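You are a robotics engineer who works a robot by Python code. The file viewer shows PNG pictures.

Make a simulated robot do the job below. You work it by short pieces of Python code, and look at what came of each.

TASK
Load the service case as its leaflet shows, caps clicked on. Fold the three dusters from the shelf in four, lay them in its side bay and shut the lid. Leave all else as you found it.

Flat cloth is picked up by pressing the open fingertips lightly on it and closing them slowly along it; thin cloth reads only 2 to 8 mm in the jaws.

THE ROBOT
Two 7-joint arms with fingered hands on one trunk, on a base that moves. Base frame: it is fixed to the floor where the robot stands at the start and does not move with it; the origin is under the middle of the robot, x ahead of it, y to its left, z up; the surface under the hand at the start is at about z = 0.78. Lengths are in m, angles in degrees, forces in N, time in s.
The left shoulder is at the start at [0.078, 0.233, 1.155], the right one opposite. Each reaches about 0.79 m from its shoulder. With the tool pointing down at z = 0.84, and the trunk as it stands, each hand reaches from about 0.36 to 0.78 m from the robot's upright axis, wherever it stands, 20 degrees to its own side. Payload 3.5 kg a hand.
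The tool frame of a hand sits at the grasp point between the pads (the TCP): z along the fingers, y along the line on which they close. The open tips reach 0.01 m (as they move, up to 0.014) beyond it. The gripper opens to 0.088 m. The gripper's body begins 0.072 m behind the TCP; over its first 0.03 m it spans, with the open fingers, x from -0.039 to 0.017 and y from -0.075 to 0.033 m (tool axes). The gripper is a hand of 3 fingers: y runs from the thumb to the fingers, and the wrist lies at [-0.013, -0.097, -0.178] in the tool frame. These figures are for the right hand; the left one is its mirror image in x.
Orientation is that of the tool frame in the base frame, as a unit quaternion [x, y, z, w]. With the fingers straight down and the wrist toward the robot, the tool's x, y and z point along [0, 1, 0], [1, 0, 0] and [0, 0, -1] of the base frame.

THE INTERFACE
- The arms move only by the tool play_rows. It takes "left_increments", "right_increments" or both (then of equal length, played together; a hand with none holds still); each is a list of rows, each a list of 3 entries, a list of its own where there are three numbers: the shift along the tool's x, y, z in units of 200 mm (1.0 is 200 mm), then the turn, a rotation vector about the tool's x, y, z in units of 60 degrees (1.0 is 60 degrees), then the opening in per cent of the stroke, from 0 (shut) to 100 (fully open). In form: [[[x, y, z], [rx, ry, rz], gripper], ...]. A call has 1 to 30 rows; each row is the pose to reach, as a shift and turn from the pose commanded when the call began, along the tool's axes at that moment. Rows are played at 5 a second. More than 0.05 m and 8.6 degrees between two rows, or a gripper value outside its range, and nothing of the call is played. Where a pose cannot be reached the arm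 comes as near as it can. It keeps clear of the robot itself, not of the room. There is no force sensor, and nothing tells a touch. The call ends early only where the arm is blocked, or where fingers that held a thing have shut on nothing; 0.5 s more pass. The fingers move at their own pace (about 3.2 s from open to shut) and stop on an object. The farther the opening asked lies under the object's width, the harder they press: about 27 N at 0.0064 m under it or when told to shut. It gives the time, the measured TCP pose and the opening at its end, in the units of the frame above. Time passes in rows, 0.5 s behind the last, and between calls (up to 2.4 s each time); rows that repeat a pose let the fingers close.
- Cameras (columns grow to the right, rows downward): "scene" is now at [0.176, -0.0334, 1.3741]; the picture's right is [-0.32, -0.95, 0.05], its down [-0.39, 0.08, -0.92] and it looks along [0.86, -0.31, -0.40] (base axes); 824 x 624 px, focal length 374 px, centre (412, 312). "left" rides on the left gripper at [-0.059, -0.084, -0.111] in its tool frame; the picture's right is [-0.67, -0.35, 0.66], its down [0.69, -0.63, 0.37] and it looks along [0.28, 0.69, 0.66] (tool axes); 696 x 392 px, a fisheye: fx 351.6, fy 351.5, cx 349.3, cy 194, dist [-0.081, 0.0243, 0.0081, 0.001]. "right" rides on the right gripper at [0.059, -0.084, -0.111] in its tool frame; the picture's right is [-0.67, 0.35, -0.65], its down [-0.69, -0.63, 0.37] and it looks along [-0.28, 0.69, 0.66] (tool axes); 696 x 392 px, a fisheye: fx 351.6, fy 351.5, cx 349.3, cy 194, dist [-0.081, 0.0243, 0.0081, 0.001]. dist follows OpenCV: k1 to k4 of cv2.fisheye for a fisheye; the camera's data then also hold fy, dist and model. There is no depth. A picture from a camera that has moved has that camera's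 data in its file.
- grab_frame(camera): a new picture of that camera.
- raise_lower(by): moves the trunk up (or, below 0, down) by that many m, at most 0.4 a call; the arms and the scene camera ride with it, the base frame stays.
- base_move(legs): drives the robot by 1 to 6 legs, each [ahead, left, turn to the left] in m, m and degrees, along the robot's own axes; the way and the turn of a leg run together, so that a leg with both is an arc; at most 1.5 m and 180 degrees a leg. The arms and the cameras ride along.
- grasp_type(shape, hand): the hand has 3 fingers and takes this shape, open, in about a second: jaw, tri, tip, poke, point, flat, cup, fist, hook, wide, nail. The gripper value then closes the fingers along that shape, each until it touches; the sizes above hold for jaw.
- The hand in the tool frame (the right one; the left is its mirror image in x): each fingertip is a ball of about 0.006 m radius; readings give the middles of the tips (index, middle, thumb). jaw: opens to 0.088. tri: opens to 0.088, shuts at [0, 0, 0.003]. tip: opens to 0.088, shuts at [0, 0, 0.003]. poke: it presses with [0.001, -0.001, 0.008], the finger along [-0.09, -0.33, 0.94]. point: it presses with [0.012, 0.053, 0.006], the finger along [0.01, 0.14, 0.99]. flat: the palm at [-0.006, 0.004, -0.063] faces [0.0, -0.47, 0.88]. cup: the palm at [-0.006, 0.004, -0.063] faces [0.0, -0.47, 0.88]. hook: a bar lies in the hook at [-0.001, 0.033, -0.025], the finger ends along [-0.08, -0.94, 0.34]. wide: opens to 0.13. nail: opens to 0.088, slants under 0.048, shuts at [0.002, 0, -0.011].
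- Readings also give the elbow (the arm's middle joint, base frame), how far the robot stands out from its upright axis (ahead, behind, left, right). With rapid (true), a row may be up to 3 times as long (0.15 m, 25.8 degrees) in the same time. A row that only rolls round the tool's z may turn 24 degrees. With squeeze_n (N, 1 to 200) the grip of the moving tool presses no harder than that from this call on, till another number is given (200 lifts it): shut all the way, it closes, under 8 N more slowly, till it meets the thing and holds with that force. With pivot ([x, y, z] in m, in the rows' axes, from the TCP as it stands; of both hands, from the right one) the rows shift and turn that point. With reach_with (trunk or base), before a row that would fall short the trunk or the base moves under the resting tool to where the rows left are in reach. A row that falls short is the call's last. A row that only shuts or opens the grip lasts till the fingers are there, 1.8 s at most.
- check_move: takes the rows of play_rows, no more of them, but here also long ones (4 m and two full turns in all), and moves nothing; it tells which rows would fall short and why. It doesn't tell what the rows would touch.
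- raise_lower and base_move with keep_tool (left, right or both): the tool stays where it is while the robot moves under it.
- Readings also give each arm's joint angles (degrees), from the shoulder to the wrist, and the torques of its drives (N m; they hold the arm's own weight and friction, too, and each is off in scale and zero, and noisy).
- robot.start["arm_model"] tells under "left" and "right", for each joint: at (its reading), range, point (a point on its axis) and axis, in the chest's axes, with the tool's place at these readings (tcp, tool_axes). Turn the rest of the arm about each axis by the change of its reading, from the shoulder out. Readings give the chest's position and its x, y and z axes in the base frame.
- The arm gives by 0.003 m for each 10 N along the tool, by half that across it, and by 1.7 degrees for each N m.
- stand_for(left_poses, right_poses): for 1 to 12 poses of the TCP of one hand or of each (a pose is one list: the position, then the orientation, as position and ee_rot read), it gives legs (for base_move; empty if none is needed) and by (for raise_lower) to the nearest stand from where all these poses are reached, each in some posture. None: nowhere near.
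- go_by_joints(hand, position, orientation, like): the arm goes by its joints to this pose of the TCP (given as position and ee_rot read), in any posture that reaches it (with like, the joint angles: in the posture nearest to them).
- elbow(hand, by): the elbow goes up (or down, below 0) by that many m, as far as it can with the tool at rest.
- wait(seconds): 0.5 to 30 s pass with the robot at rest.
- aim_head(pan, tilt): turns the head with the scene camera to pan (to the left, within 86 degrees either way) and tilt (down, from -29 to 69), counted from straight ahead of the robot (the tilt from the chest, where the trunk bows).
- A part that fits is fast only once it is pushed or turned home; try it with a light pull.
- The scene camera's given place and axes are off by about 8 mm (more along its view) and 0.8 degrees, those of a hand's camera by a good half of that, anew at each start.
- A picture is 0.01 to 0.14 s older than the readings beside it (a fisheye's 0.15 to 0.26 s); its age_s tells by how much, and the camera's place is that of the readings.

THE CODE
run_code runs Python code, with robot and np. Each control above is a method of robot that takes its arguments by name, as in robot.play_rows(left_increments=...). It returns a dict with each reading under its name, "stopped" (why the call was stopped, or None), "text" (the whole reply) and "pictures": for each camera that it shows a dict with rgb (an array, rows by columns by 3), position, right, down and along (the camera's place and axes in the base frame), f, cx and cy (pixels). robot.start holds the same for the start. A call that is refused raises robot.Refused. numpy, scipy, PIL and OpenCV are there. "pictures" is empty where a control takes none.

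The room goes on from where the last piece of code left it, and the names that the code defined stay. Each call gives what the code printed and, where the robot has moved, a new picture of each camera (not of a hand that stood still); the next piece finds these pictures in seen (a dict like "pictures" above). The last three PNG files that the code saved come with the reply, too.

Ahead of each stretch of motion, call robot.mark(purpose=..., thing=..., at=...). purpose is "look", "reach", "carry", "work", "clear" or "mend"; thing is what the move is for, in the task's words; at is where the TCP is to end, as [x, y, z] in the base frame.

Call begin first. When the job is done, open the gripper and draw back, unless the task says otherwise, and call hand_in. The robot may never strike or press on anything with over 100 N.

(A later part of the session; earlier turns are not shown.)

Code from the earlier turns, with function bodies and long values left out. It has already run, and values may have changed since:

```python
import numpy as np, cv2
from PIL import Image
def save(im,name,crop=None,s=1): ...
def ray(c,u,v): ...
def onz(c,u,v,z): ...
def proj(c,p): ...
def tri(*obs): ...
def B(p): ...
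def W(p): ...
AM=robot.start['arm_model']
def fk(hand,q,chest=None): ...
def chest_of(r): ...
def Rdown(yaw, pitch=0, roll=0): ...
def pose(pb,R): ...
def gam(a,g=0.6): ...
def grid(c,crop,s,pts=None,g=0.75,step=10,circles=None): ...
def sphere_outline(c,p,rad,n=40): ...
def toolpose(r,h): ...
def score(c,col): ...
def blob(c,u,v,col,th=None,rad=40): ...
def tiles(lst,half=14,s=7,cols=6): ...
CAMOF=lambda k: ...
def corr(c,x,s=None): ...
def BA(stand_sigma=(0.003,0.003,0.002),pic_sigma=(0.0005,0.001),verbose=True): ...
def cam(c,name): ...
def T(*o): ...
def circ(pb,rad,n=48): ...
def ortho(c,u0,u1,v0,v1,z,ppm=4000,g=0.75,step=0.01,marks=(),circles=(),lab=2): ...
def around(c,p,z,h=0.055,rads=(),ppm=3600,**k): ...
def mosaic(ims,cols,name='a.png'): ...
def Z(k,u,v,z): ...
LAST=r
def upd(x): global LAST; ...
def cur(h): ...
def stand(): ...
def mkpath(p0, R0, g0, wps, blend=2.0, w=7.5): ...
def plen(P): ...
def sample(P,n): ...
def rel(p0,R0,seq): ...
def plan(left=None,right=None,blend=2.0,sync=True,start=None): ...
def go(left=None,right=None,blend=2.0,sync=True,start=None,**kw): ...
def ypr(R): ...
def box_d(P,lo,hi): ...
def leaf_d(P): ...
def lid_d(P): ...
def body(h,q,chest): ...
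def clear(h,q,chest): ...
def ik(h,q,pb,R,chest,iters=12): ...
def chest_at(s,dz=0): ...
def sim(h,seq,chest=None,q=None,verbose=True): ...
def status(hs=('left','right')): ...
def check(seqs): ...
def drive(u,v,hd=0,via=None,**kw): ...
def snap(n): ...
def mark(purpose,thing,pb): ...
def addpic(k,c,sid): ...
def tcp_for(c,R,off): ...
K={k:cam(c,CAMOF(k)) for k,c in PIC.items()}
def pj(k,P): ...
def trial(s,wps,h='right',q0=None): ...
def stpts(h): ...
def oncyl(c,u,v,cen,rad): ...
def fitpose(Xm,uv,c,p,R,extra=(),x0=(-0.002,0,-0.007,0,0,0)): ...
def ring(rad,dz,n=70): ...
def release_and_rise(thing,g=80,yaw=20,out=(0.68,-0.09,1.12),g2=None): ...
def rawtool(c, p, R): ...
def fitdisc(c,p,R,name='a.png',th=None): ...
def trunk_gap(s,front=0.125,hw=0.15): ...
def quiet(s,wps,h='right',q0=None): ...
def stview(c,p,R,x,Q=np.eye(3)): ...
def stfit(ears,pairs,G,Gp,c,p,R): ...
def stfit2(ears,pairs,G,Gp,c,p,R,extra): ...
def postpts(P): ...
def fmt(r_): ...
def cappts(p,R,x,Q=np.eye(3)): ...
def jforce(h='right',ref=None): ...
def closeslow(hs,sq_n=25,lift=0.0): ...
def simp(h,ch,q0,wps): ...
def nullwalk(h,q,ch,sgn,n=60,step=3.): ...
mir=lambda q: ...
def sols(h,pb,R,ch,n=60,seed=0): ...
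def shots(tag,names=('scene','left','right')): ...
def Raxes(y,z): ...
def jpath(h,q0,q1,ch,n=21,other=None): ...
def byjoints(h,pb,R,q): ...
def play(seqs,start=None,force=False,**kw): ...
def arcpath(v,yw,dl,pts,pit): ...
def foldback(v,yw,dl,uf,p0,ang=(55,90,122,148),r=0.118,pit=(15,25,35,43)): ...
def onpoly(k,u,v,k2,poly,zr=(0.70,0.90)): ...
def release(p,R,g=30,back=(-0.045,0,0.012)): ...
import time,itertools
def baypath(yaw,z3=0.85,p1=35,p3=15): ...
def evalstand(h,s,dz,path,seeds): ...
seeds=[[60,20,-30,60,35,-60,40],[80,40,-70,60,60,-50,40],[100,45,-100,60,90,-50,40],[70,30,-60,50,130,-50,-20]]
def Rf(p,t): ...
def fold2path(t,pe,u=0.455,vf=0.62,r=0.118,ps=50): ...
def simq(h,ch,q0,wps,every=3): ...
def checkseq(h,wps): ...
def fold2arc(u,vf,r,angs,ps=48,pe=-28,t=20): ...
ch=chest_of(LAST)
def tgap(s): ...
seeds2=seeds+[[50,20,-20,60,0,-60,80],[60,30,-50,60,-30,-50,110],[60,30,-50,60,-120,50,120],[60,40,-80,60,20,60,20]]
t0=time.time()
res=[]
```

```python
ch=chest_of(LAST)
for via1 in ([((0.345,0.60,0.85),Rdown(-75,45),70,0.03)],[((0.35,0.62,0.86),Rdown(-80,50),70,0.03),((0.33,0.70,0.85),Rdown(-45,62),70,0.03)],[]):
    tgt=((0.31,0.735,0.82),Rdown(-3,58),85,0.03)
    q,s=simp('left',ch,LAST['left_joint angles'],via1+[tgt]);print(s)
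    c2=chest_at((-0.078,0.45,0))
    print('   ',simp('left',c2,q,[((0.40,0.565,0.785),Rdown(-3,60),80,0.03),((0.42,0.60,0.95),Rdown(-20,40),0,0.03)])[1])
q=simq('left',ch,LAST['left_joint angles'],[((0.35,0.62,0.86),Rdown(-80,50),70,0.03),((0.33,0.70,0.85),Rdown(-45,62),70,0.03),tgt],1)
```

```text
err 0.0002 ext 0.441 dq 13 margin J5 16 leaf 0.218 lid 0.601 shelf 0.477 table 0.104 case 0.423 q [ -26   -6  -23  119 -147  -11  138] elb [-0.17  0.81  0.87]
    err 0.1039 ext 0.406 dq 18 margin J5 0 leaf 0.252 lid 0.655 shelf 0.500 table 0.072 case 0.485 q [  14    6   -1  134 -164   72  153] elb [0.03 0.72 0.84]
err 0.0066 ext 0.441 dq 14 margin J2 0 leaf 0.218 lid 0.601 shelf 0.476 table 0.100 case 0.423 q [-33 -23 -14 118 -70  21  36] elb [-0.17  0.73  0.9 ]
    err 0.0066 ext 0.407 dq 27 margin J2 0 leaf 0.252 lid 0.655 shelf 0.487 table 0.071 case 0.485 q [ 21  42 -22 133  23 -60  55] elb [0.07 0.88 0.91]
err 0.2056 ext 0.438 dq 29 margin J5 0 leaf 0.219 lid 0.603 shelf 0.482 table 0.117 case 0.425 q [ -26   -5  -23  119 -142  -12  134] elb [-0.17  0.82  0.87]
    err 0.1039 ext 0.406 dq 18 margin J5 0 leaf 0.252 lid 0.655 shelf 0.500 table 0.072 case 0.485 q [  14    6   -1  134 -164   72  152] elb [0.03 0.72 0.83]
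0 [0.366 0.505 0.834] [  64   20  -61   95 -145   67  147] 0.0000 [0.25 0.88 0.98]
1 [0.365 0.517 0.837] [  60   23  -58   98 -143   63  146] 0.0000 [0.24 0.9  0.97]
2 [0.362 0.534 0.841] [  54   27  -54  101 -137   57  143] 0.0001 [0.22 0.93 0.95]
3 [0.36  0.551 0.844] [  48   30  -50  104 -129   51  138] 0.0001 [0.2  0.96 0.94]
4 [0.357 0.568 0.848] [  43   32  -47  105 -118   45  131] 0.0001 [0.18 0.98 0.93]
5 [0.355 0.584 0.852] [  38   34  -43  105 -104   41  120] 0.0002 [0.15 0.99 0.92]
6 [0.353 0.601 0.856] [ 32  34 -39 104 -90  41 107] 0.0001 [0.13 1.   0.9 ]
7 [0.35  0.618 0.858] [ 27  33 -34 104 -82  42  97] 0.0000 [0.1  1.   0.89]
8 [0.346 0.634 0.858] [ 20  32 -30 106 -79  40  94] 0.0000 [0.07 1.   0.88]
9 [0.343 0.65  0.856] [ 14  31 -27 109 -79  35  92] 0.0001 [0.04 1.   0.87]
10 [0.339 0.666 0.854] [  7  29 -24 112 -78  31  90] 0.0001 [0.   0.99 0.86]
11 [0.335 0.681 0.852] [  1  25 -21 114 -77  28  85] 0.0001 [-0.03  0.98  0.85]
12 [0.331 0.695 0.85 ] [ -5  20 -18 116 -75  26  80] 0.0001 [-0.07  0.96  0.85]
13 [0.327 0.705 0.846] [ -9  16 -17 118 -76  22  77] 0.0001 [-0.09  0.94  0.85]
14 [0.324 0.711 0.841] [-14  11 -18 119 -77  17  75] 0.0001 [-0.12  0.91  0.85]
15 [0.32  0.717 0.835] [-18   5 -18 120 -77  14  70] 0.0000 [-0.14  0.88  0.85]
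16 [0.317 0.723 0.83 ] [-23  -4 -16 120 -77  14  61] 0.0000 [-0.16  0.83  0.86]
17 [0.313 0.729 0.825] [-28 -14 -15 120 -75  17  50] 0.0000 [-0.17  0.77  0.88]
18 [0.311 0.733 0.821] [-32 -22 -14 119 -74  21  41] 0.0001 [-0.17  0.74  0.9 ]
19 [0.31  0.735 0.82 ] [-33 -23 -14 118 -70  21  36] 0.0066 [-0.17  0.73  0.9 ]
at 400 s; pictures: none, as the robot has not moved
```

```python
ch=chest_of(LAST)
for mid,tgt in [(((0.40,0.68,0.88),Rdown(-72,48),60,0.035),((0.42,0.85,0.92),Rdown(-5,40),60,0.035)),
                (((0.42,0.70,0.88),Rdown(-65,50),60,0.035),((0.43,0.80,0.90),Rdown(0,45),60,0.035)),
                (((0.40,0.70,0.87),Rdown(-60,48),60,0.035),((0.42,0.78,0.90),Rdown(-3,42),60,0.035))]:
    print(simp('left',ch,LAST['left_joint angles'],[mid,tgt])[1]);checkseq('left',[mid,tgt])
q=simq('left',ch,LAST['left_joint angles'],[mid,tgt],1)
```

```text
err 0.1460 ext 0.440 dq 23 margin J5 0 leaf 0.219 lid 0.600 shelf 0.472 table 0.111 case 0.423 q [   6    8    4  135 -164   65  163] elb [-0.01  0.9   0.83]
every row is in reach
err 0.0776 ext 0.440 dq 29 margin J2 0 leaf 0.219 lid 0.600 shelf 0.473 table 0.109 case 0.423 q [   4  -23    9  128 -164   48  129] elb [-0.02  0.75  0.85]
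every row is in reach
err 0.1207 ext 0.439 dq 28 margin J2 0 leaf 0.219 lid 0.601 shelf 0.476 table 0.107 case 0.424 q [   2  -23    4  131 -164   54  132] elb [-0.03  0.75  0.85]
every row is in reach
0 [0.368 0.508 0.835] [  64   20  -61   95 -146   67  148] 0.0000 [0.25 0.89 0.98]
1 [0.371 0.528 0.838] [  59   24  -58   99 -146   63  149] 0.0000 [0.24 0.91 0.97]
2 [0.376 0.555 0.843] [  52   29  -53  104 -143   57  149] 0.0001 [0.22 0.95 0.95]
3 [0.38  0.582 0.848] [  46   33  -48  107 -138   50  148] 0.0001 [0.19 0.98 0.94]
4 [0.385 0.61  0.853] [  40   37  -43  109 -131   43  145] 0.0001 [0.16 1.   0.93]
5 [0.39  0.637 0.858] [  34   40  -39  110 -120   35  140] 0.0000 [0.14 1.02 0.92]
6 [0.394 0.664 0.863] [  29   43  -36  110 -104   28  131] 0.0000 [0.11 1.04 0.92]
7 [0.398 0.689 0.868] [ 24  43 -31 109 -91  25 121] 0.0000 [0.09 1.04 0.91]
8 [0.402 0.707 0.873] [ 20  43 -29 111 -94  20 127] 0.0002 [0.07 1.05 0.91]
9 [0.404 0.718 0.877] [  16   41  -25  116 -122   20  153] 0.0001 [0.05 1.04 0.9 ]
10 [0.407 0.728 0.881] [  11   32  -18  119 -142   29  160] 0.0000 [0.03 1.01 0.87]
11 [0.41  0.738 0.884] [   8   23  -14  122 -157   37  164] 0.0002 [0.01 0.97 0.85]
12 [0.412 0.749 0.888] [   5   12   -9  125 -164   44  159] 0.0203 [-0.01  0.92  0.83]
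13 [0.415 0.759 0.892] [   3   -3   -3  128 -164   51  148] 0.0684 [-0.02  0.85  0.83]
14 [0.417 0.77  0.896] [   2  -17    1  130 -164   55  138] 0.1124 [-0.03  0.78  0.84]
15 [0.419 0.777 0.899] [   2  -23    4  131 -164   55  132] 0.1180 [-0.03  0.75  0.85]
16 [0.42 0.78 0.9 ] [   2  -23    4  131 -164   54  132] 0.1207 [-0.03  0.75  0.85]
at 400 s; pictures: scene
```

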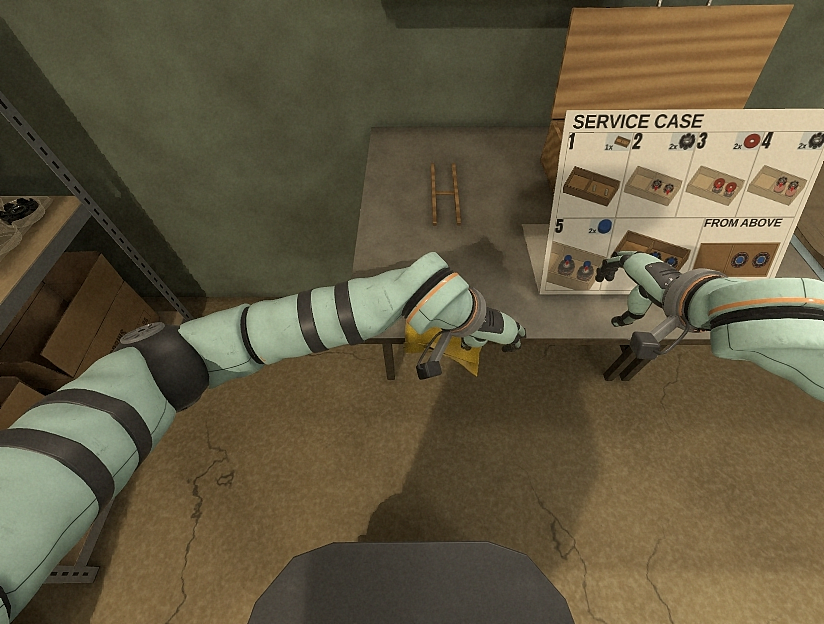

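```python
pp=np.array([0.44,0.82,0.95]);Rp=Rdown(-5,35)
qt,e=ik('left',[30,40,-35,115,10,-75,75],pp,Rp,ch,50);print(np.round(qt),e)
P,mn=jpath('left',LAST['left_joint angles'],qt,ch);print(np.round(P[::2],3).tolist(),mn)
```

```text
[ 27.  48. -25. 132.  23. -79.  76.] 3.0466773949383096e-06
[[0.367, 0.5, 0.833], [0.346, 0.479, 0.868], [0.338, 0.47, 0.918], [0.348, 0.48, 0.975], [0.372, 0.508, 1.025], [0.406, 0.553, 1.06], [0.44, 0.609, 1.072], [0.466, 0.669, 1.062], [0.476, 0.726, 1.032], [0.468, 0.777, 0.992], [0.44, 0.82, 0.95]] {'leaf': 0.213, 'lid': 0.598, 'shelf': 0.43, 'table': 0.117, 'case': 0.419}
at 400 s; pictures: none, as the robot has not moved
```

```python
mark('clear','yellow duster',pp)
x=byjoints('left',pp,Rp,qt);status()
```

```text
t 403.4 stand [-0.0784  0.6228 -0.4   ] travel [-0.213, 0.241] out [0.56, 0.26, 0.54, 0.59]
left [0.4399 0.8209 0.9499] ypr [-4.9 35.1 -0.2] gap 0.0451 elbow [0.1136 1.0908 0.98  ] q [31.5, 56.8, -32.1, 133.4, 22.9, -79.3, 87.0]
   tips [[-0.0044, 0.0281, 0.0031], [0.0089, 0.0289, 0.0032], [0.0002, -0.0298, 0.0022]] {'leaf': 0.461, 'lid': 0.771, 'shelf': 0.484, 'table': 0.217, 'case': 0.64}
right [0.3905 0.3406 0.92  ] ypr [ 5.1 15.4  0.3] gap 0.0524 elbow [0.0569 0.1026 1.044 ] q [21.1, 73.3, -18.7, 134.0, 52.5, -73.8, 77.1]
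   tips [[0.0049, 0.0315, 0.0037], [-0.0096, 0.0318, 0.0025], [0.0, -0.0332, 0.0025]] {'leaf': 0.215, 'lid': 0.574, 'shelf': 0.497, 'table': 0.197, 'case': 0.381}
at 403 s; pictures: scene, left
```

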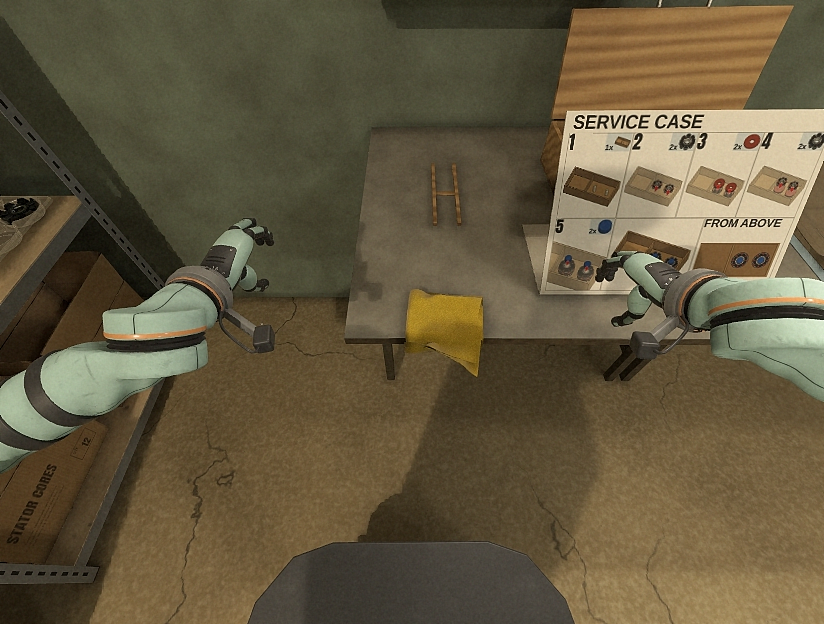

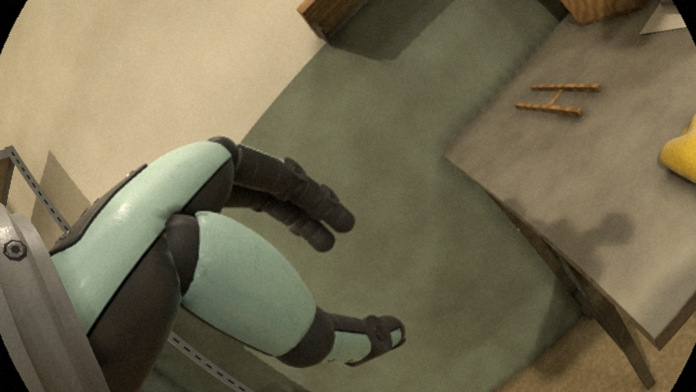

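```python
shots('y17')
Image.fromarray(ortho(K['Cy17'],0.32,0.55,0.46,0.67,0.785,ppm=4000)).save('a.png')
Image.fromarray(grid(K['Ry17'],(0,0,200,230),4.5)).save('b.png')
Image.fromarray(grid(K['Cy17'],(395,280,495,385),8)).save('c.png')
```

```text
at 403 s; pictures: a.png, b.png, c.png
```

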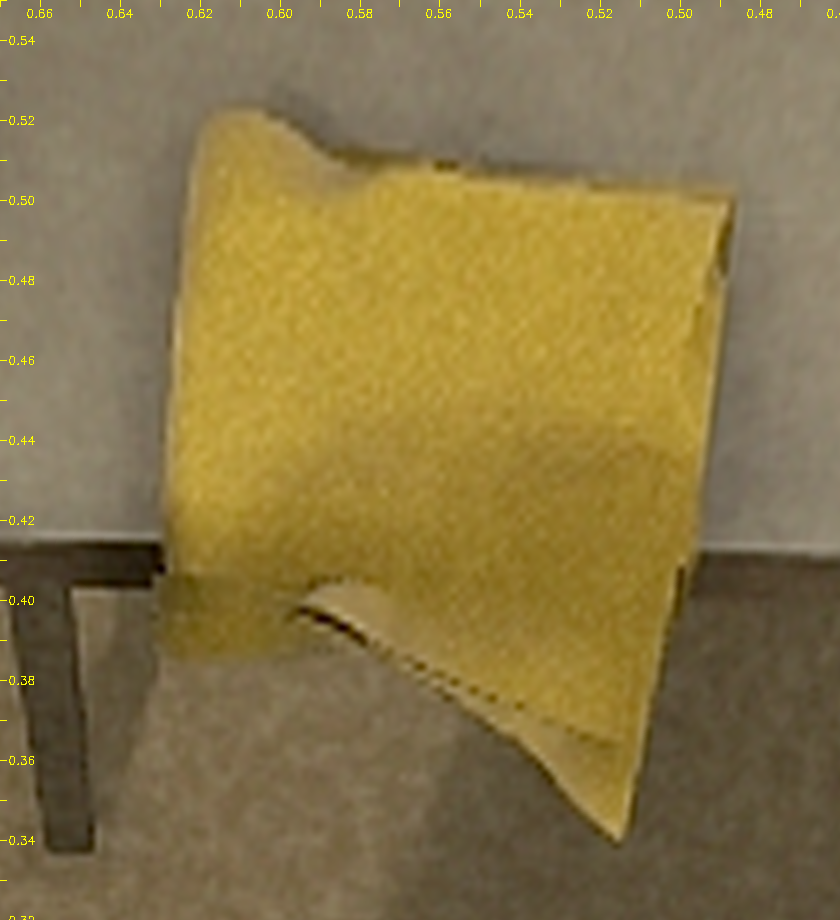

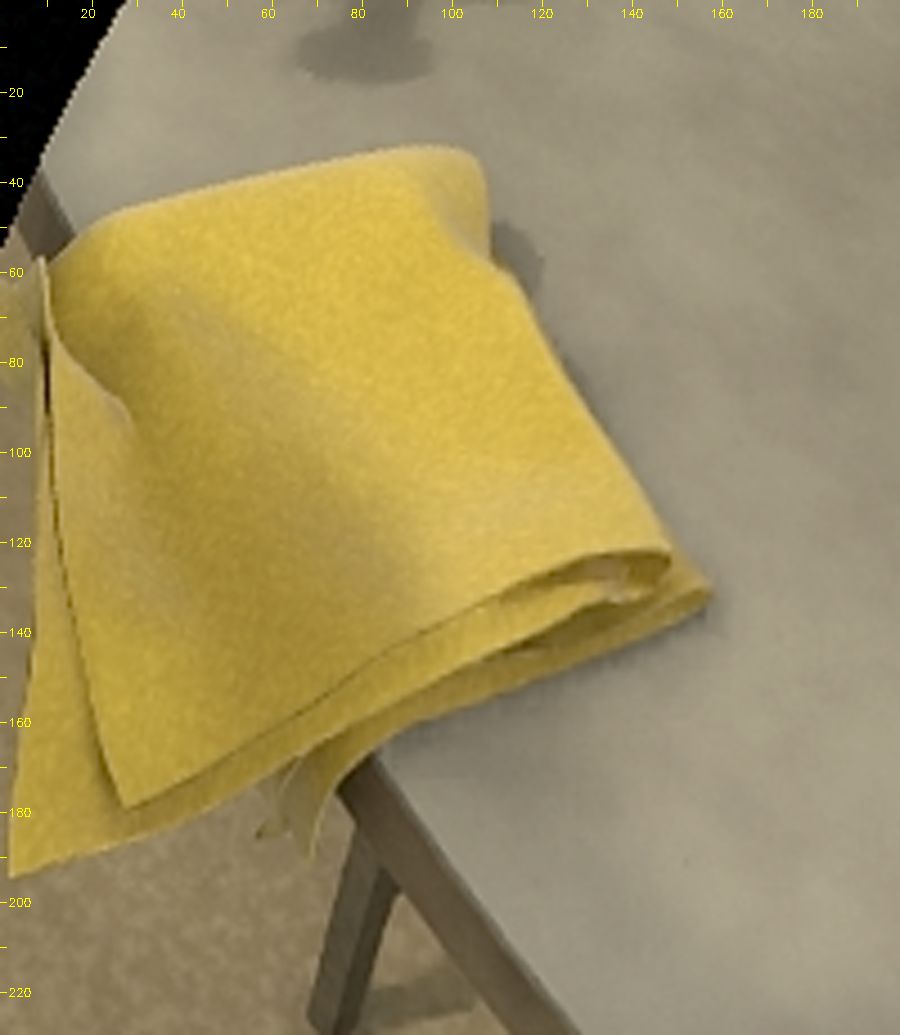

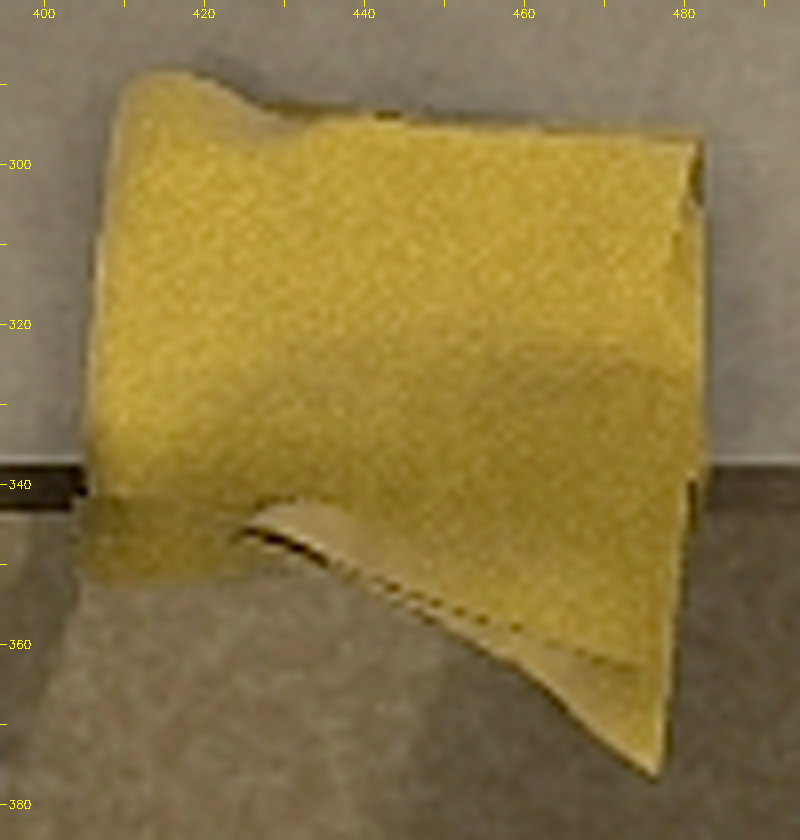

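```python
print('Q1',T(('Cy17',476,376),('Ry17',2,194)),'Q2',T(('Cy17',474,363),('Ry17',28,179)),'cusp',T(('Cy17',425,345.5),('Ry17',8,57)))
print('far R',T(('Cy17',482,297),('Ry17',157,131)),'hump',T(('Cy17',415,288.5),('Ry17',101,34)))
for z in (0.78,0.76,0.755,0.75): print(z,Z('Cy17',398,337.3,0.78),Z('Cy17',398,342.8,z))
for z in (0.755,0.745,0.735): print('lower corner',z,Z('Ry17',68,190,z),Z('Ry17',57,185,z),Z('Cy17',410,352,z))
Rg=Rdown(6,70)
w=[((0.37,0.47,0.90),Rdown(8,45),90,0.03),((0.34,0.553,0.84),Rdown(8,62),90,0.03),((0.345,0.553,0.772),Rg,90,0.02),((0.427,0.556,0.766),None,90,0.02)]
print(simp('right',ch,LAST['right_joint angles'],w)[1]);checkseq('right',w)
```

```text
Q1 (array([0.3444, 0.5137, 0.7747]), array([0.001, 0.001])) Q2 (array([0.3699, 0.514 , 0.7722]), array([0.0006, 0.0006])) cusp (array([0.3834, 0.5968, 0.8147]), array([0.0023, 0.0023]))
far R (array([0.5003, 0.4867, 0.7855]), array([0.0005, 0.0005])) hump (array([0.5026, 0.6112, 0.8056]), array([0.0025, 0.0025]))
0.78 [0.4183 0.6416 0.78  ] [0.4072 0.6415 0.78  ]
0.76 [0.4183 0.6416 0.78  ] [0.4192 0.6423 0.76  ]
0.755 [0.4183 0.6416 0.78  ] [0.4222 0.6425 0.755 ]
0.75 [0.4183 0.6416 0.78  ] [0.4251 0.6427 0.75  ]
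lower corner 0.755 [0.4027 0.4948 0.755 ] [0.3965 0.5041 0.755 ] [0.403  0.6212 0.755 ]
lower corner 0.745 [0.4078 0.499  0.745 ] [0.4014 0.5087 0.745 ] [0.4086 0.6212 0.745 ]
lower corner 0.735 [0.4129 0.5032 0.735 ] [0.4062 0.5133 0.735 ] [0.4143 0.6213 0.735 ]
err 0.0001 ext 0.487 dq 16 margin J4 4 leaf 0.196 lid 0.576 shelf 0.501 table 0.035 case 0.384 q [ 20  17 -52  80 -88 -66 143] elb [0.06 0.32 0.84]
every row is in reach
at 403 s; pictures: scene
```

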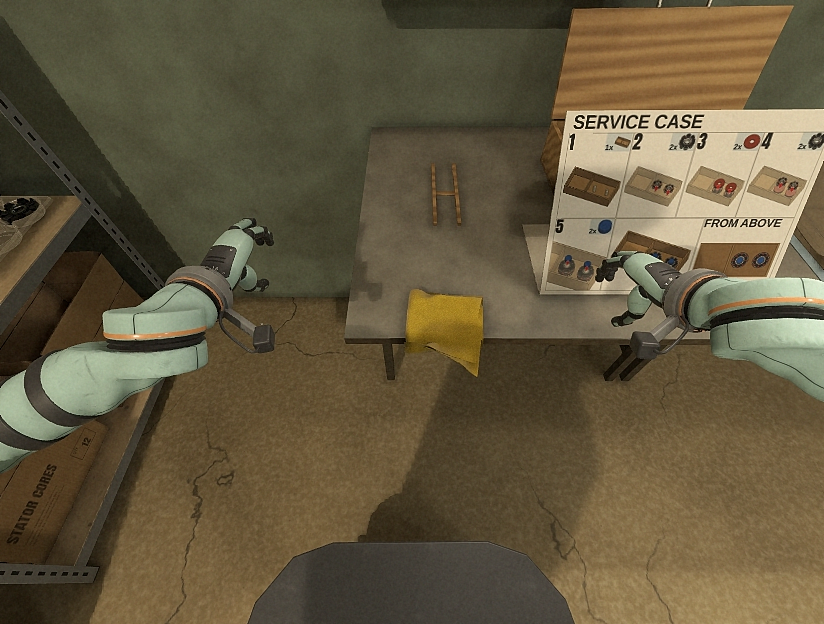

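```python
mark('reach','yellow duster',(0.402,0.555,0.792))
w=[((0.37,0.46,0.90),Rdown(8,45),92,0.035),((0.34,0.548,0.85),Rdown(8,62),92,0.03),((0.345,0.553,0.775),Rg,92,0.02)]
x=go(right=w,blend=2);status(['right'])
```

```text
t 407.0 stand [-0.0784  0.6228 -0.4   ] travel [-0.213, 0.241] out [0.56, 0.26, 0.54, 0.4]
right [0.3441 0.5523 0.7736] ypr [ 7.2 69.5 -1.2] gap 0.0807 elbow [-0.0056  0.2927  0.842 ] q [8.6, 22.2, -56.1, 94.9, -88.4, -69.4, 136.6]
   tips [[0.0048, 0.0467, 0.0028], [-0.0099, 0.0456, 0.0039], [0.0004, -0.0471, 0.0022]] {'leaf': 0.263, 'lid': 0.702, 'shelf': 0.673, 'table': 0.12, 'case': 0.511}
at 407 s; pictures: scene, right
```

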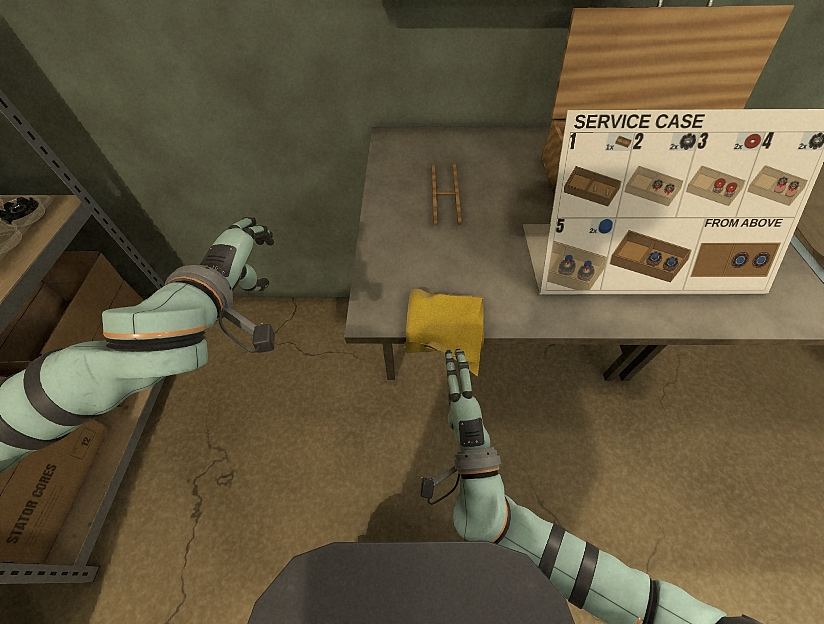

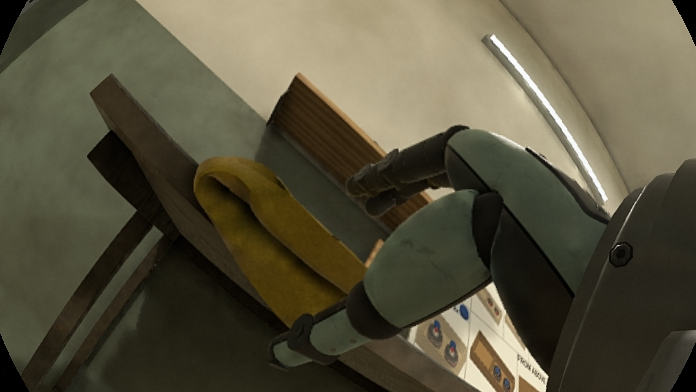

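```python
shots('y18',('right',))
def Uplane(k,x,y,u):
    a=Z(k,x,y,0.5);b=Z(k,x,y,1.0);o=B(np.array(K[k]['position']))
    d=a-b;return np.round(b+d*(u-b[0])/d[0],4)
im=grid(K['Ry18'],(170,130,400,392),3.6);Image.fromarray(im).save('a.png')
for p in [(0.4155,0.555,0.78),(0.4155,0.555,0.76),(0.405,0.555,0.75),(0.405,0.555,0.74),(0.405,0.6,0.76),(0.37,0.555,0.795),(0.3834,0.5968,0.8147)]: print(p,np.round(pj(K['Ry18'],W(p))))
```

```text
(0.4155, 0.555, 0.78) [293. 250.]
(0.4155, 0.555, 0.76) [274. 274.]
(0.405, 0.555, 0.75) [267. 287.]
(0.405, 0.555, 0.74) [257. 300.]
(0.405, 0.6, 0.76) [220. 224.]
(0.37, 0.555, 0.795) [334. 224.]
(0.3834, 0.5968, 0.8147) [291. 152.]
at 407 s; pictures: a.png
```

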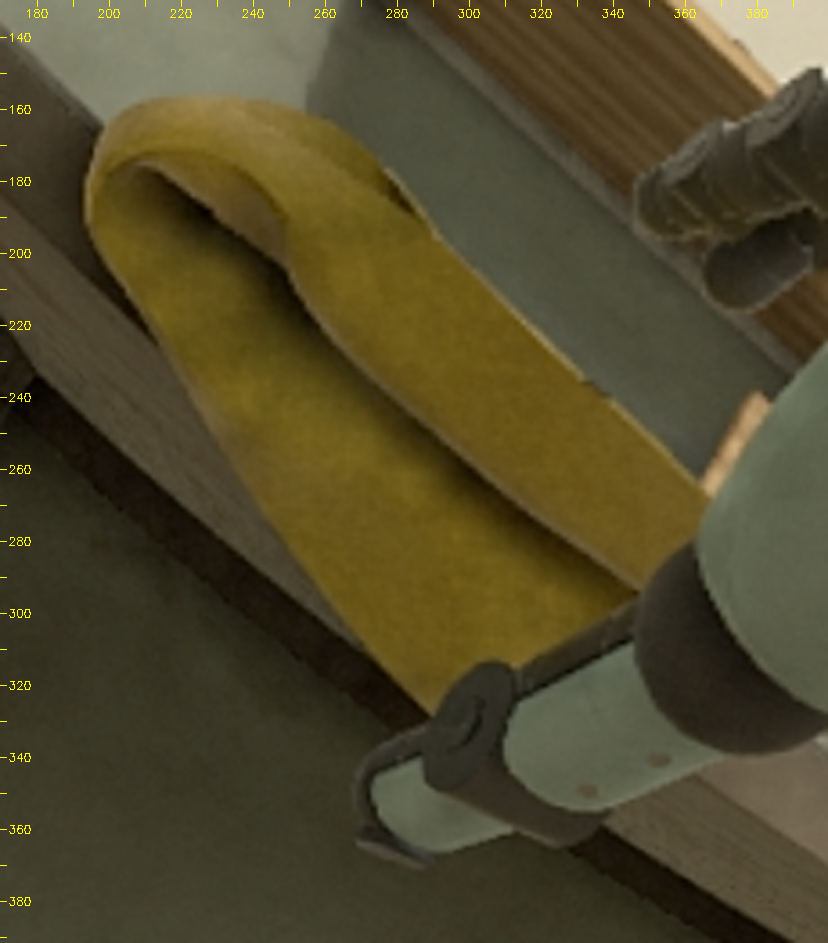

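```python
v=0.557
w=[((0.39,v-0.002,0.772),None,92,0.015),((0.432,v+0.002,0.771),None,92,0.014),((0.427,v+0.001,0.775),None,70,0.01,3.2),((0.412,v,0.780),None,50,0.01,3),((0.405,v,0.787),None,25,0.01,3.6),((0.403,v,0.794),None,0,0.01,3.6),(None,None,0,0.01,2)]
x=go(right=w,blend=1,squeeze_n=25);status(['right'])
```

```text
t 411.6 stand [-0.0784  0.6228 -0.4   ] travel [-0.213, 0.241] out [0.56, 0.26, 0.54, 0.39]
right [0.4029 0.5558 0.7943] ypr [ 7.2 69.5 -1.2] gap 0.0048 elbow [0.0327 0.3022 0.844 ] q [15.3, 20.6, -51.8, 92.4, -84.5, -63.3, 132.6]
   tips [[0.0045, 0.0094, 0.0034], [-0.0098, 0.0074, 0.0033], [-0.0002, -0.0062, 0.0009]] {'leaf': 0.216, 'lid': 0.646, 'shelf': 0.613, 'table': 0.064, 'case': 0.46}
at 412 s; pictures: scene, right
```

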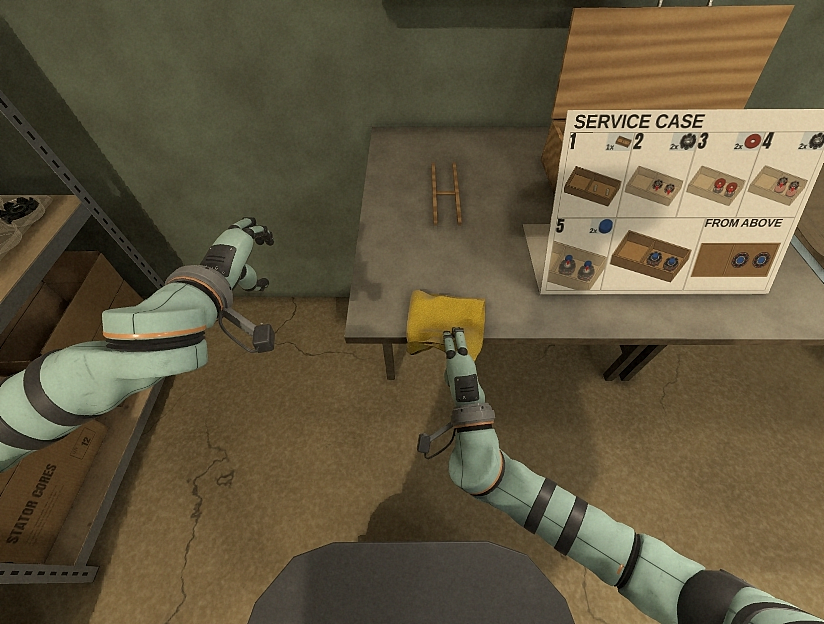

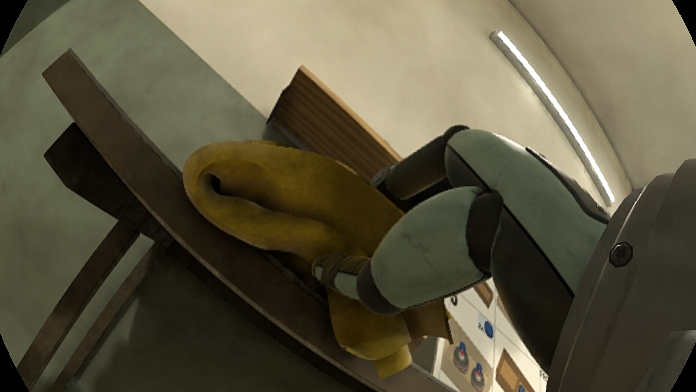

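```python
shots('y19')
Image.fromarray(grid(K['Ry19'],(170,130,470,392),3.4,g=0.55)).save('a.png')
```

```text
at 412 s; pictures: a.png
```

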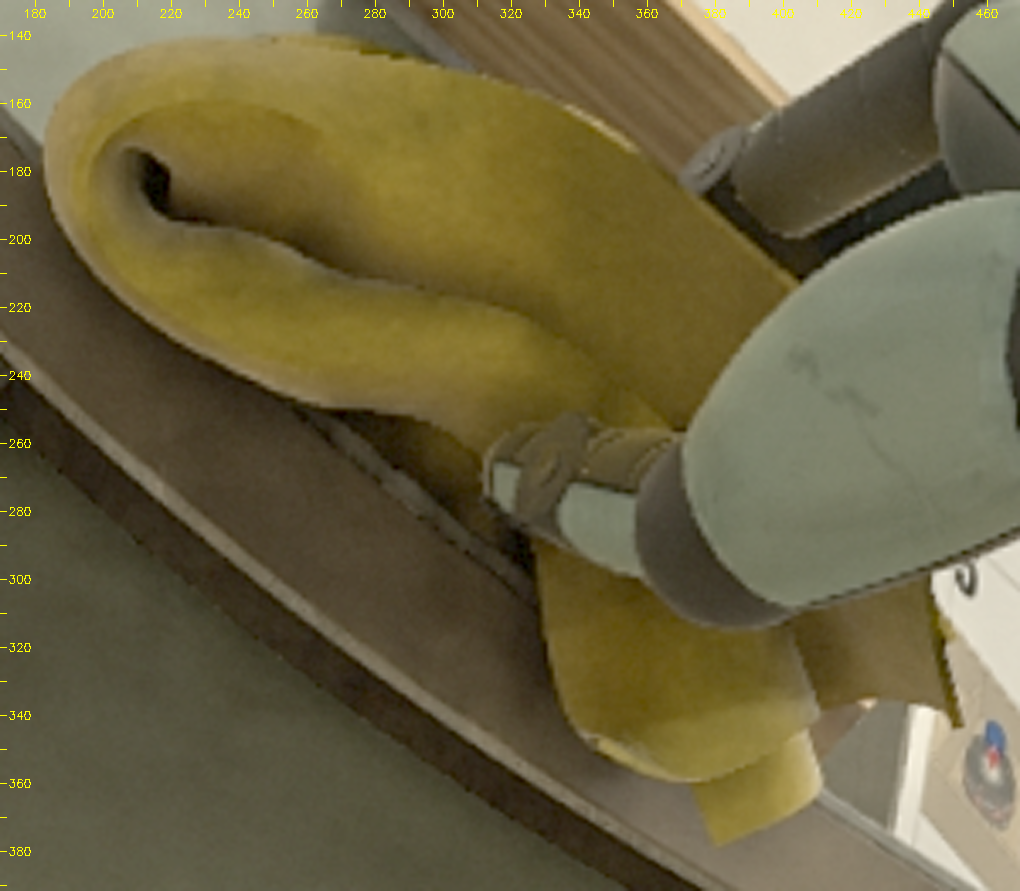

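```python
for r in [r for r in res if r[3]>0 and r[5]<=0.0]: print(r)
def simdrive(h,q,s0,s1,dz=0,n=12):
    mn={}
    a=np.radians(s0[2]);da=np.radians(s1[2]-s0[2]);d=np.array([[np.cos(a),np.sin(a)],[-np.sin(a),np.cos(a)]])@(np.array(s1[:2])-s0[:2])
    M=lambda t:np.array([[np.sin(t),-(1-np.cos(t))],[1-np.cos(t),np.sin(t)]])/da if abs(da)>1e-4 else None
    vel=np.linalg.solve(M(da),d) if abs(da)>1e-4 else d;tg=9;P=[]
    for t in np.linspace(0,1,n):
        dd=M(da*t)@vel if abs(da)>1e-4 else vel*t
        s=np.r_[np.array(s0[:2])+np.array([[np.cos(a),-np.sin(a)],[np.sin(a),np.cos(a)]])@dd,s0[2]+np.degrees(da)*t]
        c=chest_at(s,dz);tg=min(tg,tgap(s));P.append(B(fk(h,q,c)[0]))
        for k,v in clear(h,q,c).items(): mn[k]=min(mn.get(k,9),round(float(v),3))
        mn['cloth-leaf']=min(mn.get('cloth-leaf',9),round(float(leaf_d(np.array([P[-1]-[0,0,0.12],P[-1]]))  .min()),3))
    mn['trunk']=round(float(tg),3)
    return mn,np.round(P[-1],3)
s0=stand();ch=chest_of(LAST)
for Sb in [(0.165,-0.05,45),(0.165,0.0,45),(0.16,-0.1,45)]:
  for carry in [((0.42,0.30,1.0),Rdown(25,40)),((0.42,0.25,1.0),Rdown(30,35))]:
    q,s=simp('right',ch,LAST['right_joint angles'],[((0.41,0.555,0.86),Rdown(6,55),0,0.02),(carry[0],carry[1],0,0.03)]);print('lift',s)
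    via=(0.0,Sb[1]-0.0,5)
    print(' d1',simdrive('right',q,s0,via),'\n d2',simdrive('right',q,via,Sb))
    w=[(p,R,0,0.02) for p,R in baypath(88)[::-1]]
    print(' bay',Sb,simp('right',chest_at(Sb),q,w)[1])
```

```text
(0.016, 'case', 'right', 90, 0.165, 0.0, 45, 0, [52, 57, -40, 63, 123, -53, -39])
(0.016, 'case', 'right', 90, 0.165, 0.0, 45, 0.1, [65, 53, -86, 46, -21, 39, 77])
(0.015, 'case', 'right', 78, 0.165, -0.1, 45, 0, [72, 49, -70, 50, 124, -32, -30])
(0.015, 'case', 'right', 78, 0.175, 0.0, 30, 0, [98, 37, -129, 50, 24, 29, 78])
(0.015, 'case', 'right', 78, 0.165, 0.0, 45, 0, [44, 51, -22, 71, 96, -54, -17])
(0.015, 'case', 'right', 78, 0.165, 0.0, 45, 0.1, [76, 55, -112, 55, 28, 23, 60])
(0.015, 'case', 'right', 90, 0.165, -0.1, 45, 0, [91, 42, -126, 38, 13, 43, 77])
(0.008, 'leaf', 'right', 90, 0.175, 0.0, 30, 0, [93, 34, -125, 38, 9, 48, 74])
lift err 0.0002 ext 0.440 dq 14 margin J4 12 leaf 0.203 lid 0.570 shelf 0.470 table 0.065 case 0.379 q [  1  92  -5 122   8  -9  83] elb [0.   0.08 1.13]
 d1 ({'leaf': 0.183, 'lid': 0.487, 'shelf': 0.441, 'table': 0.227, 'case': 0.32, 'cloth-leaf': 0.072, 'trunk': 0.264}, array([ 0.527, -0.324,  1.   ])) 
 d2 ({'leaf': -0.023, 'lid': 0.209, 'shelf': 0.146, 'table': 0.226, 'case': 0.137, 'cloth-leaf': 0.077, 'trunk': 0.044}, array([0.745, 0.078, 1.   ]))
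 bay (0.165, -0.05, 45) err 0.0001 ext 0.547 dq 15 margin J4 24 leaf -0.017 lid 0.051 shelf 0.095 table 0.115 case 0.015 q [ 78  58 -89  55 -33  35 100] elb [ 0.68 -0.12  1.11]
lift err 0.0001 ext 0.441 dq 14 margin J4 13 leaf 0.199 lid 0.562 shelf 0.461 table 0.065 case 0.374 q [ -6 101  -1 111   4  12  81] elb [0.   0.09 1.18]
 d1 ({'leaf': 0.185, 'lid': 0.488, 'shelf': 0.438, 'table': 0.238, 'case': 0.322, 'cloth-leaf': 0.078, 'trunk': 0.264}, array([ 0.531, -0.374,  1.   ])) 
 d2 ({'leaf': 0.023, 'lid': 0.169, 'shelf': 0.134, 'table': 0.238, 'case': 0.144, 'cloth-leaf': 0.112, 'trunk': 0.044}, array([0.78 , 0.043, 1.   ]))
 bay (0.165, -0.05, 45) err 0.0001 ext 0.547 dq 15 margin J4 34 leaf 0.025 lid 0.051 shelf 0.096 table 0.115 case 0.015 q [ 73  57 -79  55 -46  37 106] elb [ 0.68 -0.13  1.09]
lift err 0.0002 ext 0.440 dq 14 margin J4 12 leaf 0.203 lid 0.570 shelf 0.470 table 0.065 case 0.379 q [  1  92  -5 122   8  -9  83] elb [0.   0.08 1.13]
 d1 ({'leaf': 0.178, 'lid': 0.478, 'shelf': 0.436, 'table': 0.227, 'case': 0.312, 'cloth-leaf': 0.067, 'trunk': 0.265}, array([ 0.527, -0.274,  1.   ])) 
 d2 ({'leaf': -0.024, 'lid': 0.21, 'shelf': 0.131, 'table': 0.226, 'case': 0.137, 'cloth-leaf': 0.058, 'trunk': 0.045}, array([0.745, 0.128, 1.   ]))
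 bay (0.165, 0.0, 45) err 0.0002 ext 0.526 dq 12 margin J4 24 leaf -0.017 lid 0.051 shelf 0.092 table 0.116 case 0.016 q [ 70  66 -79  65 -42  35 104] elb [ 0.68 -0.12  1.1 ]
lift err 0.0001 ext 0.441 dq 14 margin J4 13 leaf 0.199 lid 0.562 shelf 0.461 table 0.065 case 0.374 q [ -6 101  -1 111   4  12  81] elb [0.   0.09 1.18]
 d1 ({'leaf': 0.181, 'lid': 0.48, 'shelf': 0.434, 'table': 0.238, 'case': 0.315, 'cloth-leaf': 0.072, 'trunk': 0.265}, array([ 0.531, -0.324,  1.   ])) 
 d2 ({'leaf': 0.002, 'lid': 0.17, 'shelf': 0.108, 'table': 0.238, 'case': 0.144, 'cloth-leaf': 0.094, 'trunk': 0.045}, array([0.78 , 0.093, 1.   ]))
 bay (0.165, 0.0, 45) err 0.0002 ext 0.526 dq 14 margin J4 35 leaf 0.021 lid 0.051 shelf 0.093 table 0.116 case 0.016 q [ 67  66 -74  65 -49  36 107] elb [ 0.68 -0.13  1.09]
lift err 0.0002 ext 0.440 dq 14 margin J4 12 leaf 0.203 lid 0.570 shelf 0.470 table 0.065 case 0.379 q [  1  92  -5 122   8  -9  83] elb [0.   0.08 1.13]
 d1 ({'leaf': 0.188, 'lid': 0.495, 'shelf': 0.443, 'table': 0.227, 'case': 0.327, 'cloth-leaf': 0.077, 'trunk': 0.263}, array([ 0.527, -0.374,  1.   ])) 
 d2 ({'leaf': 0.011, 'lid': 0.212, 'shelf': 0.175, 'table': 0.226, 'case': 0.138, 'cloth-leaf': 0.087, 'trunk': 0.048}, array([0.74 , 0.028, 1.   ]))
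 bay (0.16, -0.1, 45) err 0.0001 ext 0.576 dq 14 margin J4 23 leaf 0.005 lid 0.051 shelf 0.096 table 0.115 case 0.015 q [ 82  45 -97  37 -24  41  94] elb [ 0.66 -0.1   1.1 ]
lift err 0.0001 ext 0.441 dq 14 margin J4 13 leaf 0.199 lid 0.562 shelf 0.461 table 0.065 case 0.374 q [ -6 101  -1 111   4  12  81] elb [0.   0.09 1.18]
 d1 ({'leaf': 0.19, 'lid': 0.496, 'shelf': 0.44, 'table': 0.238, 'case': 0.328, 'cloth-leaf': 0.08, 'trunk': 0.263}, array([ 0.531, -0.424,  1.   ])) 
 d2 ({'leaf': 0.059, 'lid': 0.172, 'shelf': 0.172, 'table': 0.238, 'case': 0.144, 'cloth-leaf': 0.124, 'trunk': 0.048}, array([ 0.775, -0.007,  1.   ]))
 bay (0.16, -0.1, 45) err 0.0001 ext 0.576 dq 15 margin J4 34 leaf 0.002 lid 0.051 shelf 0.097 table 0.115 case 0.015 q [ 78  45 -82  37 -43  43 101] elb [ 0.66 -0.11  1.08]
at 412 s; pictures: none, as the robot has not moved
```

```python
def simv(h,ch,q0,wps,step=1):
    q=np.array(q0,float);p0,R0_,_,_=fk(h,q,ch);P=mkpath(B(p0),R0_,0,wps);mn={};em=0;rg=np.array(AM[h]['range']);mg=999;ex=0;j6=999
    for p,R,g in sample(P,plen(P)):
        q,e=ik(h,q,p,R,ch,8);em=max(em,e);mg=min(mg,np.minimum(q-rg[:,0],rg[:,1]-q).min());j6=min(j6,abs(q[5]))
        if e>0.003: return None
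        pts=fk(h,q,ch)[2];ex=max(ex,np.linalg.norm(pts[5]-pts[1]))
        for k,v in clear(h,q,ch).items(): mn[k]=min(mn.get(k,9),float(v))
    return dict(q=q,ext=ex,mg=mg,j6=j6,elb=B(pts[3]),**mn)
qc,s=simp('right',ch,LAST['right_joint angles'],[((0.41,0.555,0.86),Rdown(6,55),0,0.02),((0.44,0.36,1.02),Rdown(20,25),0,0.03)]);print(s)
t0=time.time();out=[]
for hd in (35,45,55,65):
  for v in (-0.05,0.05,0.15,0.25):
    u=0.3
    while tgap((u,v,hd))<0.045: u-=0.005
    for dz in (0.05,0.12,0.2):
      for yaw in (82,92):
        w=[((0.80,0.07,1.10),Rdown(yaw-8,30),0,0.04)]+[(p,R,0,0.04) for p,R in baypath(yaw,0.855,30,15)[::-1]]
        r=simv('right',chest_at((u,v,hd),dz),qc,w)
        if r: out.append((round(r['leaf'],3),round(u,3),v,hd,dz,yaw,'lid %.3f shelf %.3f ext %.3f mg %.0f j6 %.0f'%(r['lid'],r['shelf'],r['ext'],r['mg'],r['j6']),np.round(r['q']).astype(int).tolist(),np.round(r['elb'],2).tolist()))
out.sort(key=lambda r:-r[0]);print(time.time()-t0)
for r in out[:25]: print(r)
```

```text
err 0.0001 ext 0.441 dq 15 margin J4 11 leaf 0.207 lid 0.554 shelf 0.432 table 0.065 case 0.375 q [ 32  77 -14 126  67 -57  53] elb [0.08 0.1  1.08]
2.0221352577209473
(0.067, 0.17, -0.05, 65, 0.2, 82, 'lid 0.061 shelf 0.047 ext 0.567 mg 3 j6 6', [41, 60, -75, 44, 11, 29, 56], [0.68, -0.05, 1.2])
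(0.035, 0.165, 0.05, 45, 0.2, 82, 'lid 0.061 shelf 0.047 ext 0.586 mg 19 j6 9', [55, 42, -82, 25, -10, 44, 61], [0.63, -0.02, 1.18])
(0.026, 0.175, 0.25, 35, 0.2, 92, 'lid 0.046 shelf 0.030 ext 0.590 mg 9 j6 23', [47, 38, -15, 11, 133, -83, -90], [0.62, 0.09, 1.16])
(0.026, 0.17, -0.05, 65, 0.05, 82, 'lid 0.061 shelf 0.047 ext 0.498 mg 17 j6 38', [15, 60, -2, 76, 100, -48, -24], [0.67, -0.15, 1.03])
(0.022, 0.17, -0.05, 65, 0.05, 92, 'lid 0.046 shelf 0.040 ext 0.513 mg 18 j6 34', [19, 58, -1, 70, 112, -58, -38], [0.67, -0.13, 1.03])
(0.015, 0.16, -0.05, 55, 0.05, 82, 'lid 0.061 shelf 0.048 ext 0.528 mg 19 j6 29', [38, 56, -23, 64, 105, -47, -30], [0.66, -0.14, 1.04])
(0.008, 0.165, 0.15, 45, 0.2, 92, 'lid 0.046 shelf 0.036 ext 0.583 mg 16 j6 13', [36, 40, -8, 29, 125, -72, -80], [0.61, 0.02, 1.14])
(0.008, 0.165, 0.25, 45, 0.2, 92, 'lid 0.046 shelf 0.030 ext 0.587 mg 5 j6 18', [27, 46, -1, 30, 131, -81, -83], [0.61, 0.07, 1.14])
(0.008, 0.165, 0.05, 55, 0.2, 92, 'lid 0.046 shelf 0.040 ext 0.578 mg 18 j6 13', [31, 41, -4, 34, 121, -64, -76], [0.63, -0.02, 1.13])
(0.008, 0.17, -0.05, 65, 0.12, 82, 'lid 0.061 shelf 0.047 ext 0.527 mg 17 j6 25', [18, 54, -8, 65, 106, -41, -40], [0.66, -0.12, 1.08])
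(0.006, 0.16, -0.05, 55, 0.05, 92, 'lid 0.046 shelf 0.041 ext 0.543 mg 19 j6 28', [40, 52, -18, 57, 114, -59, -43], [0.66, -0.12, 1.04])
(0.004, 0.17, 0.05, 65, 0.2, 92, 'lid 0.046 shelf 0.039 ext 0.560 mg 16 j6 14', [13, 45, 7, 48, 123, -62, -72], [0.63, -0.04, 1.12])
(0.001, 0.17, 0.25, 55, 0.2, 92, 'lid 0.046 shelf 0.028 ext 0.581 mg 2 j6 23', [8, 48, 13, 42, 132, -81, -81], [0.6, 0.06, 1.13])
(-0.0, 0.165, 0.05, 55, 0.05, 82, 'lid 0.061 shelf 0.047 ext 0.494 mg 17 j6 34', [17, 59, -4, 77, 107, -53, -32], [0.64, -0.12, 1.03])
(0.0, 0.165, 0.15, 55, 0.2, 92, 'lid 0.046 shelf 0.035 ext 0.567 mg 13 j6 17', [17, 45, 5, 43, 126, -71, -76], [0.61, 0.0, 1.13])
(-0.0, 0.17, -0.05, 65, 0.12, 92, 'lid 0.046 shelf 0.040 ext 0.541 mg 18 j6 25', [21, 52, -4, 58, 115, -55, -52], [0.66, -0.11, 1.07])
(-0.002, 0.17, 0.15, 65, 0.2, 92, 'lid 0.046 shelf 0.035 ext 0.555 mg 9 j6 22', [1, 45, 18, 51, 127, -71, -76], [0.61, 0.0, 1.12])
(-0.003, 0.17, 0.05, 65, 0.05, 82, 'lid 0.061 shelf 0.047 ext 0.474 mg 14 j6 40', [-3, 55, 18, 84, 105, -57, -30], [0.63, -0.12, 1.02])
(-0.004, 0.165, 0.05, 55, 0.05, 92, 'lid 0.046 shelf 0.041 ext 0.510 mg 18 j6 31', [21, 58, -4, 72, 118, -63, -42], [0.65, -0.11, 1.03])
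(-0.004, 0.17, 0.05, 65, 0.05, 92, 'lid 0.046 shelf 0.039 ext 0.489 mg 16 j6 37', [0, 56, 17, 79, 116, -66, -41], [0.64, -0.11, 1.02])
(-0.005, 0.165, 0.05, 45, 0.05, 82, 'lid 0.061 shelf 0.047 ext 0.517 mg 19 j6 30', [37, 54, -23, 69, 108, -52, -34], [0.64, -0.12, 1.04])
(-0.007, 0.17, 0.15, 35, 0.2, 82, 'lid 0.061 shelf 0.047 ext 0.588 mg 19 j6 18', [47, 32, -17, 21, 122, -61, -81], [0.6, 0.02, 1.15])
(-0.008, 0.175, 0.25, 35, 0.2, 82, 'lid 0.061 shelf 0.039 ext 0.578 mg 18 j6 14', [34, 40, -9, 35, 123, -69, -77], [0.59, 0.04, 1.13])
(-0.008, 0.16, -0.05, 45, 0.05, 82, 'lid 0.061 shelf 0.047 ext 0.557 mg 20 j6 34', [53, 42, -30, 50, 105, -51, -36], [0.64, -0.12, 1.04])
(-0.008, 0.17, 0.05, 65, 0.2, 82, 'lid 0.061 shelf 0.047 ext 0.547 mg 9 j6 7', [9, 44, 8, 55, 115, -50, -65], [0.62, -0.06, 1.12])
at 412 s; pictures: none, as the robot has not moved
```

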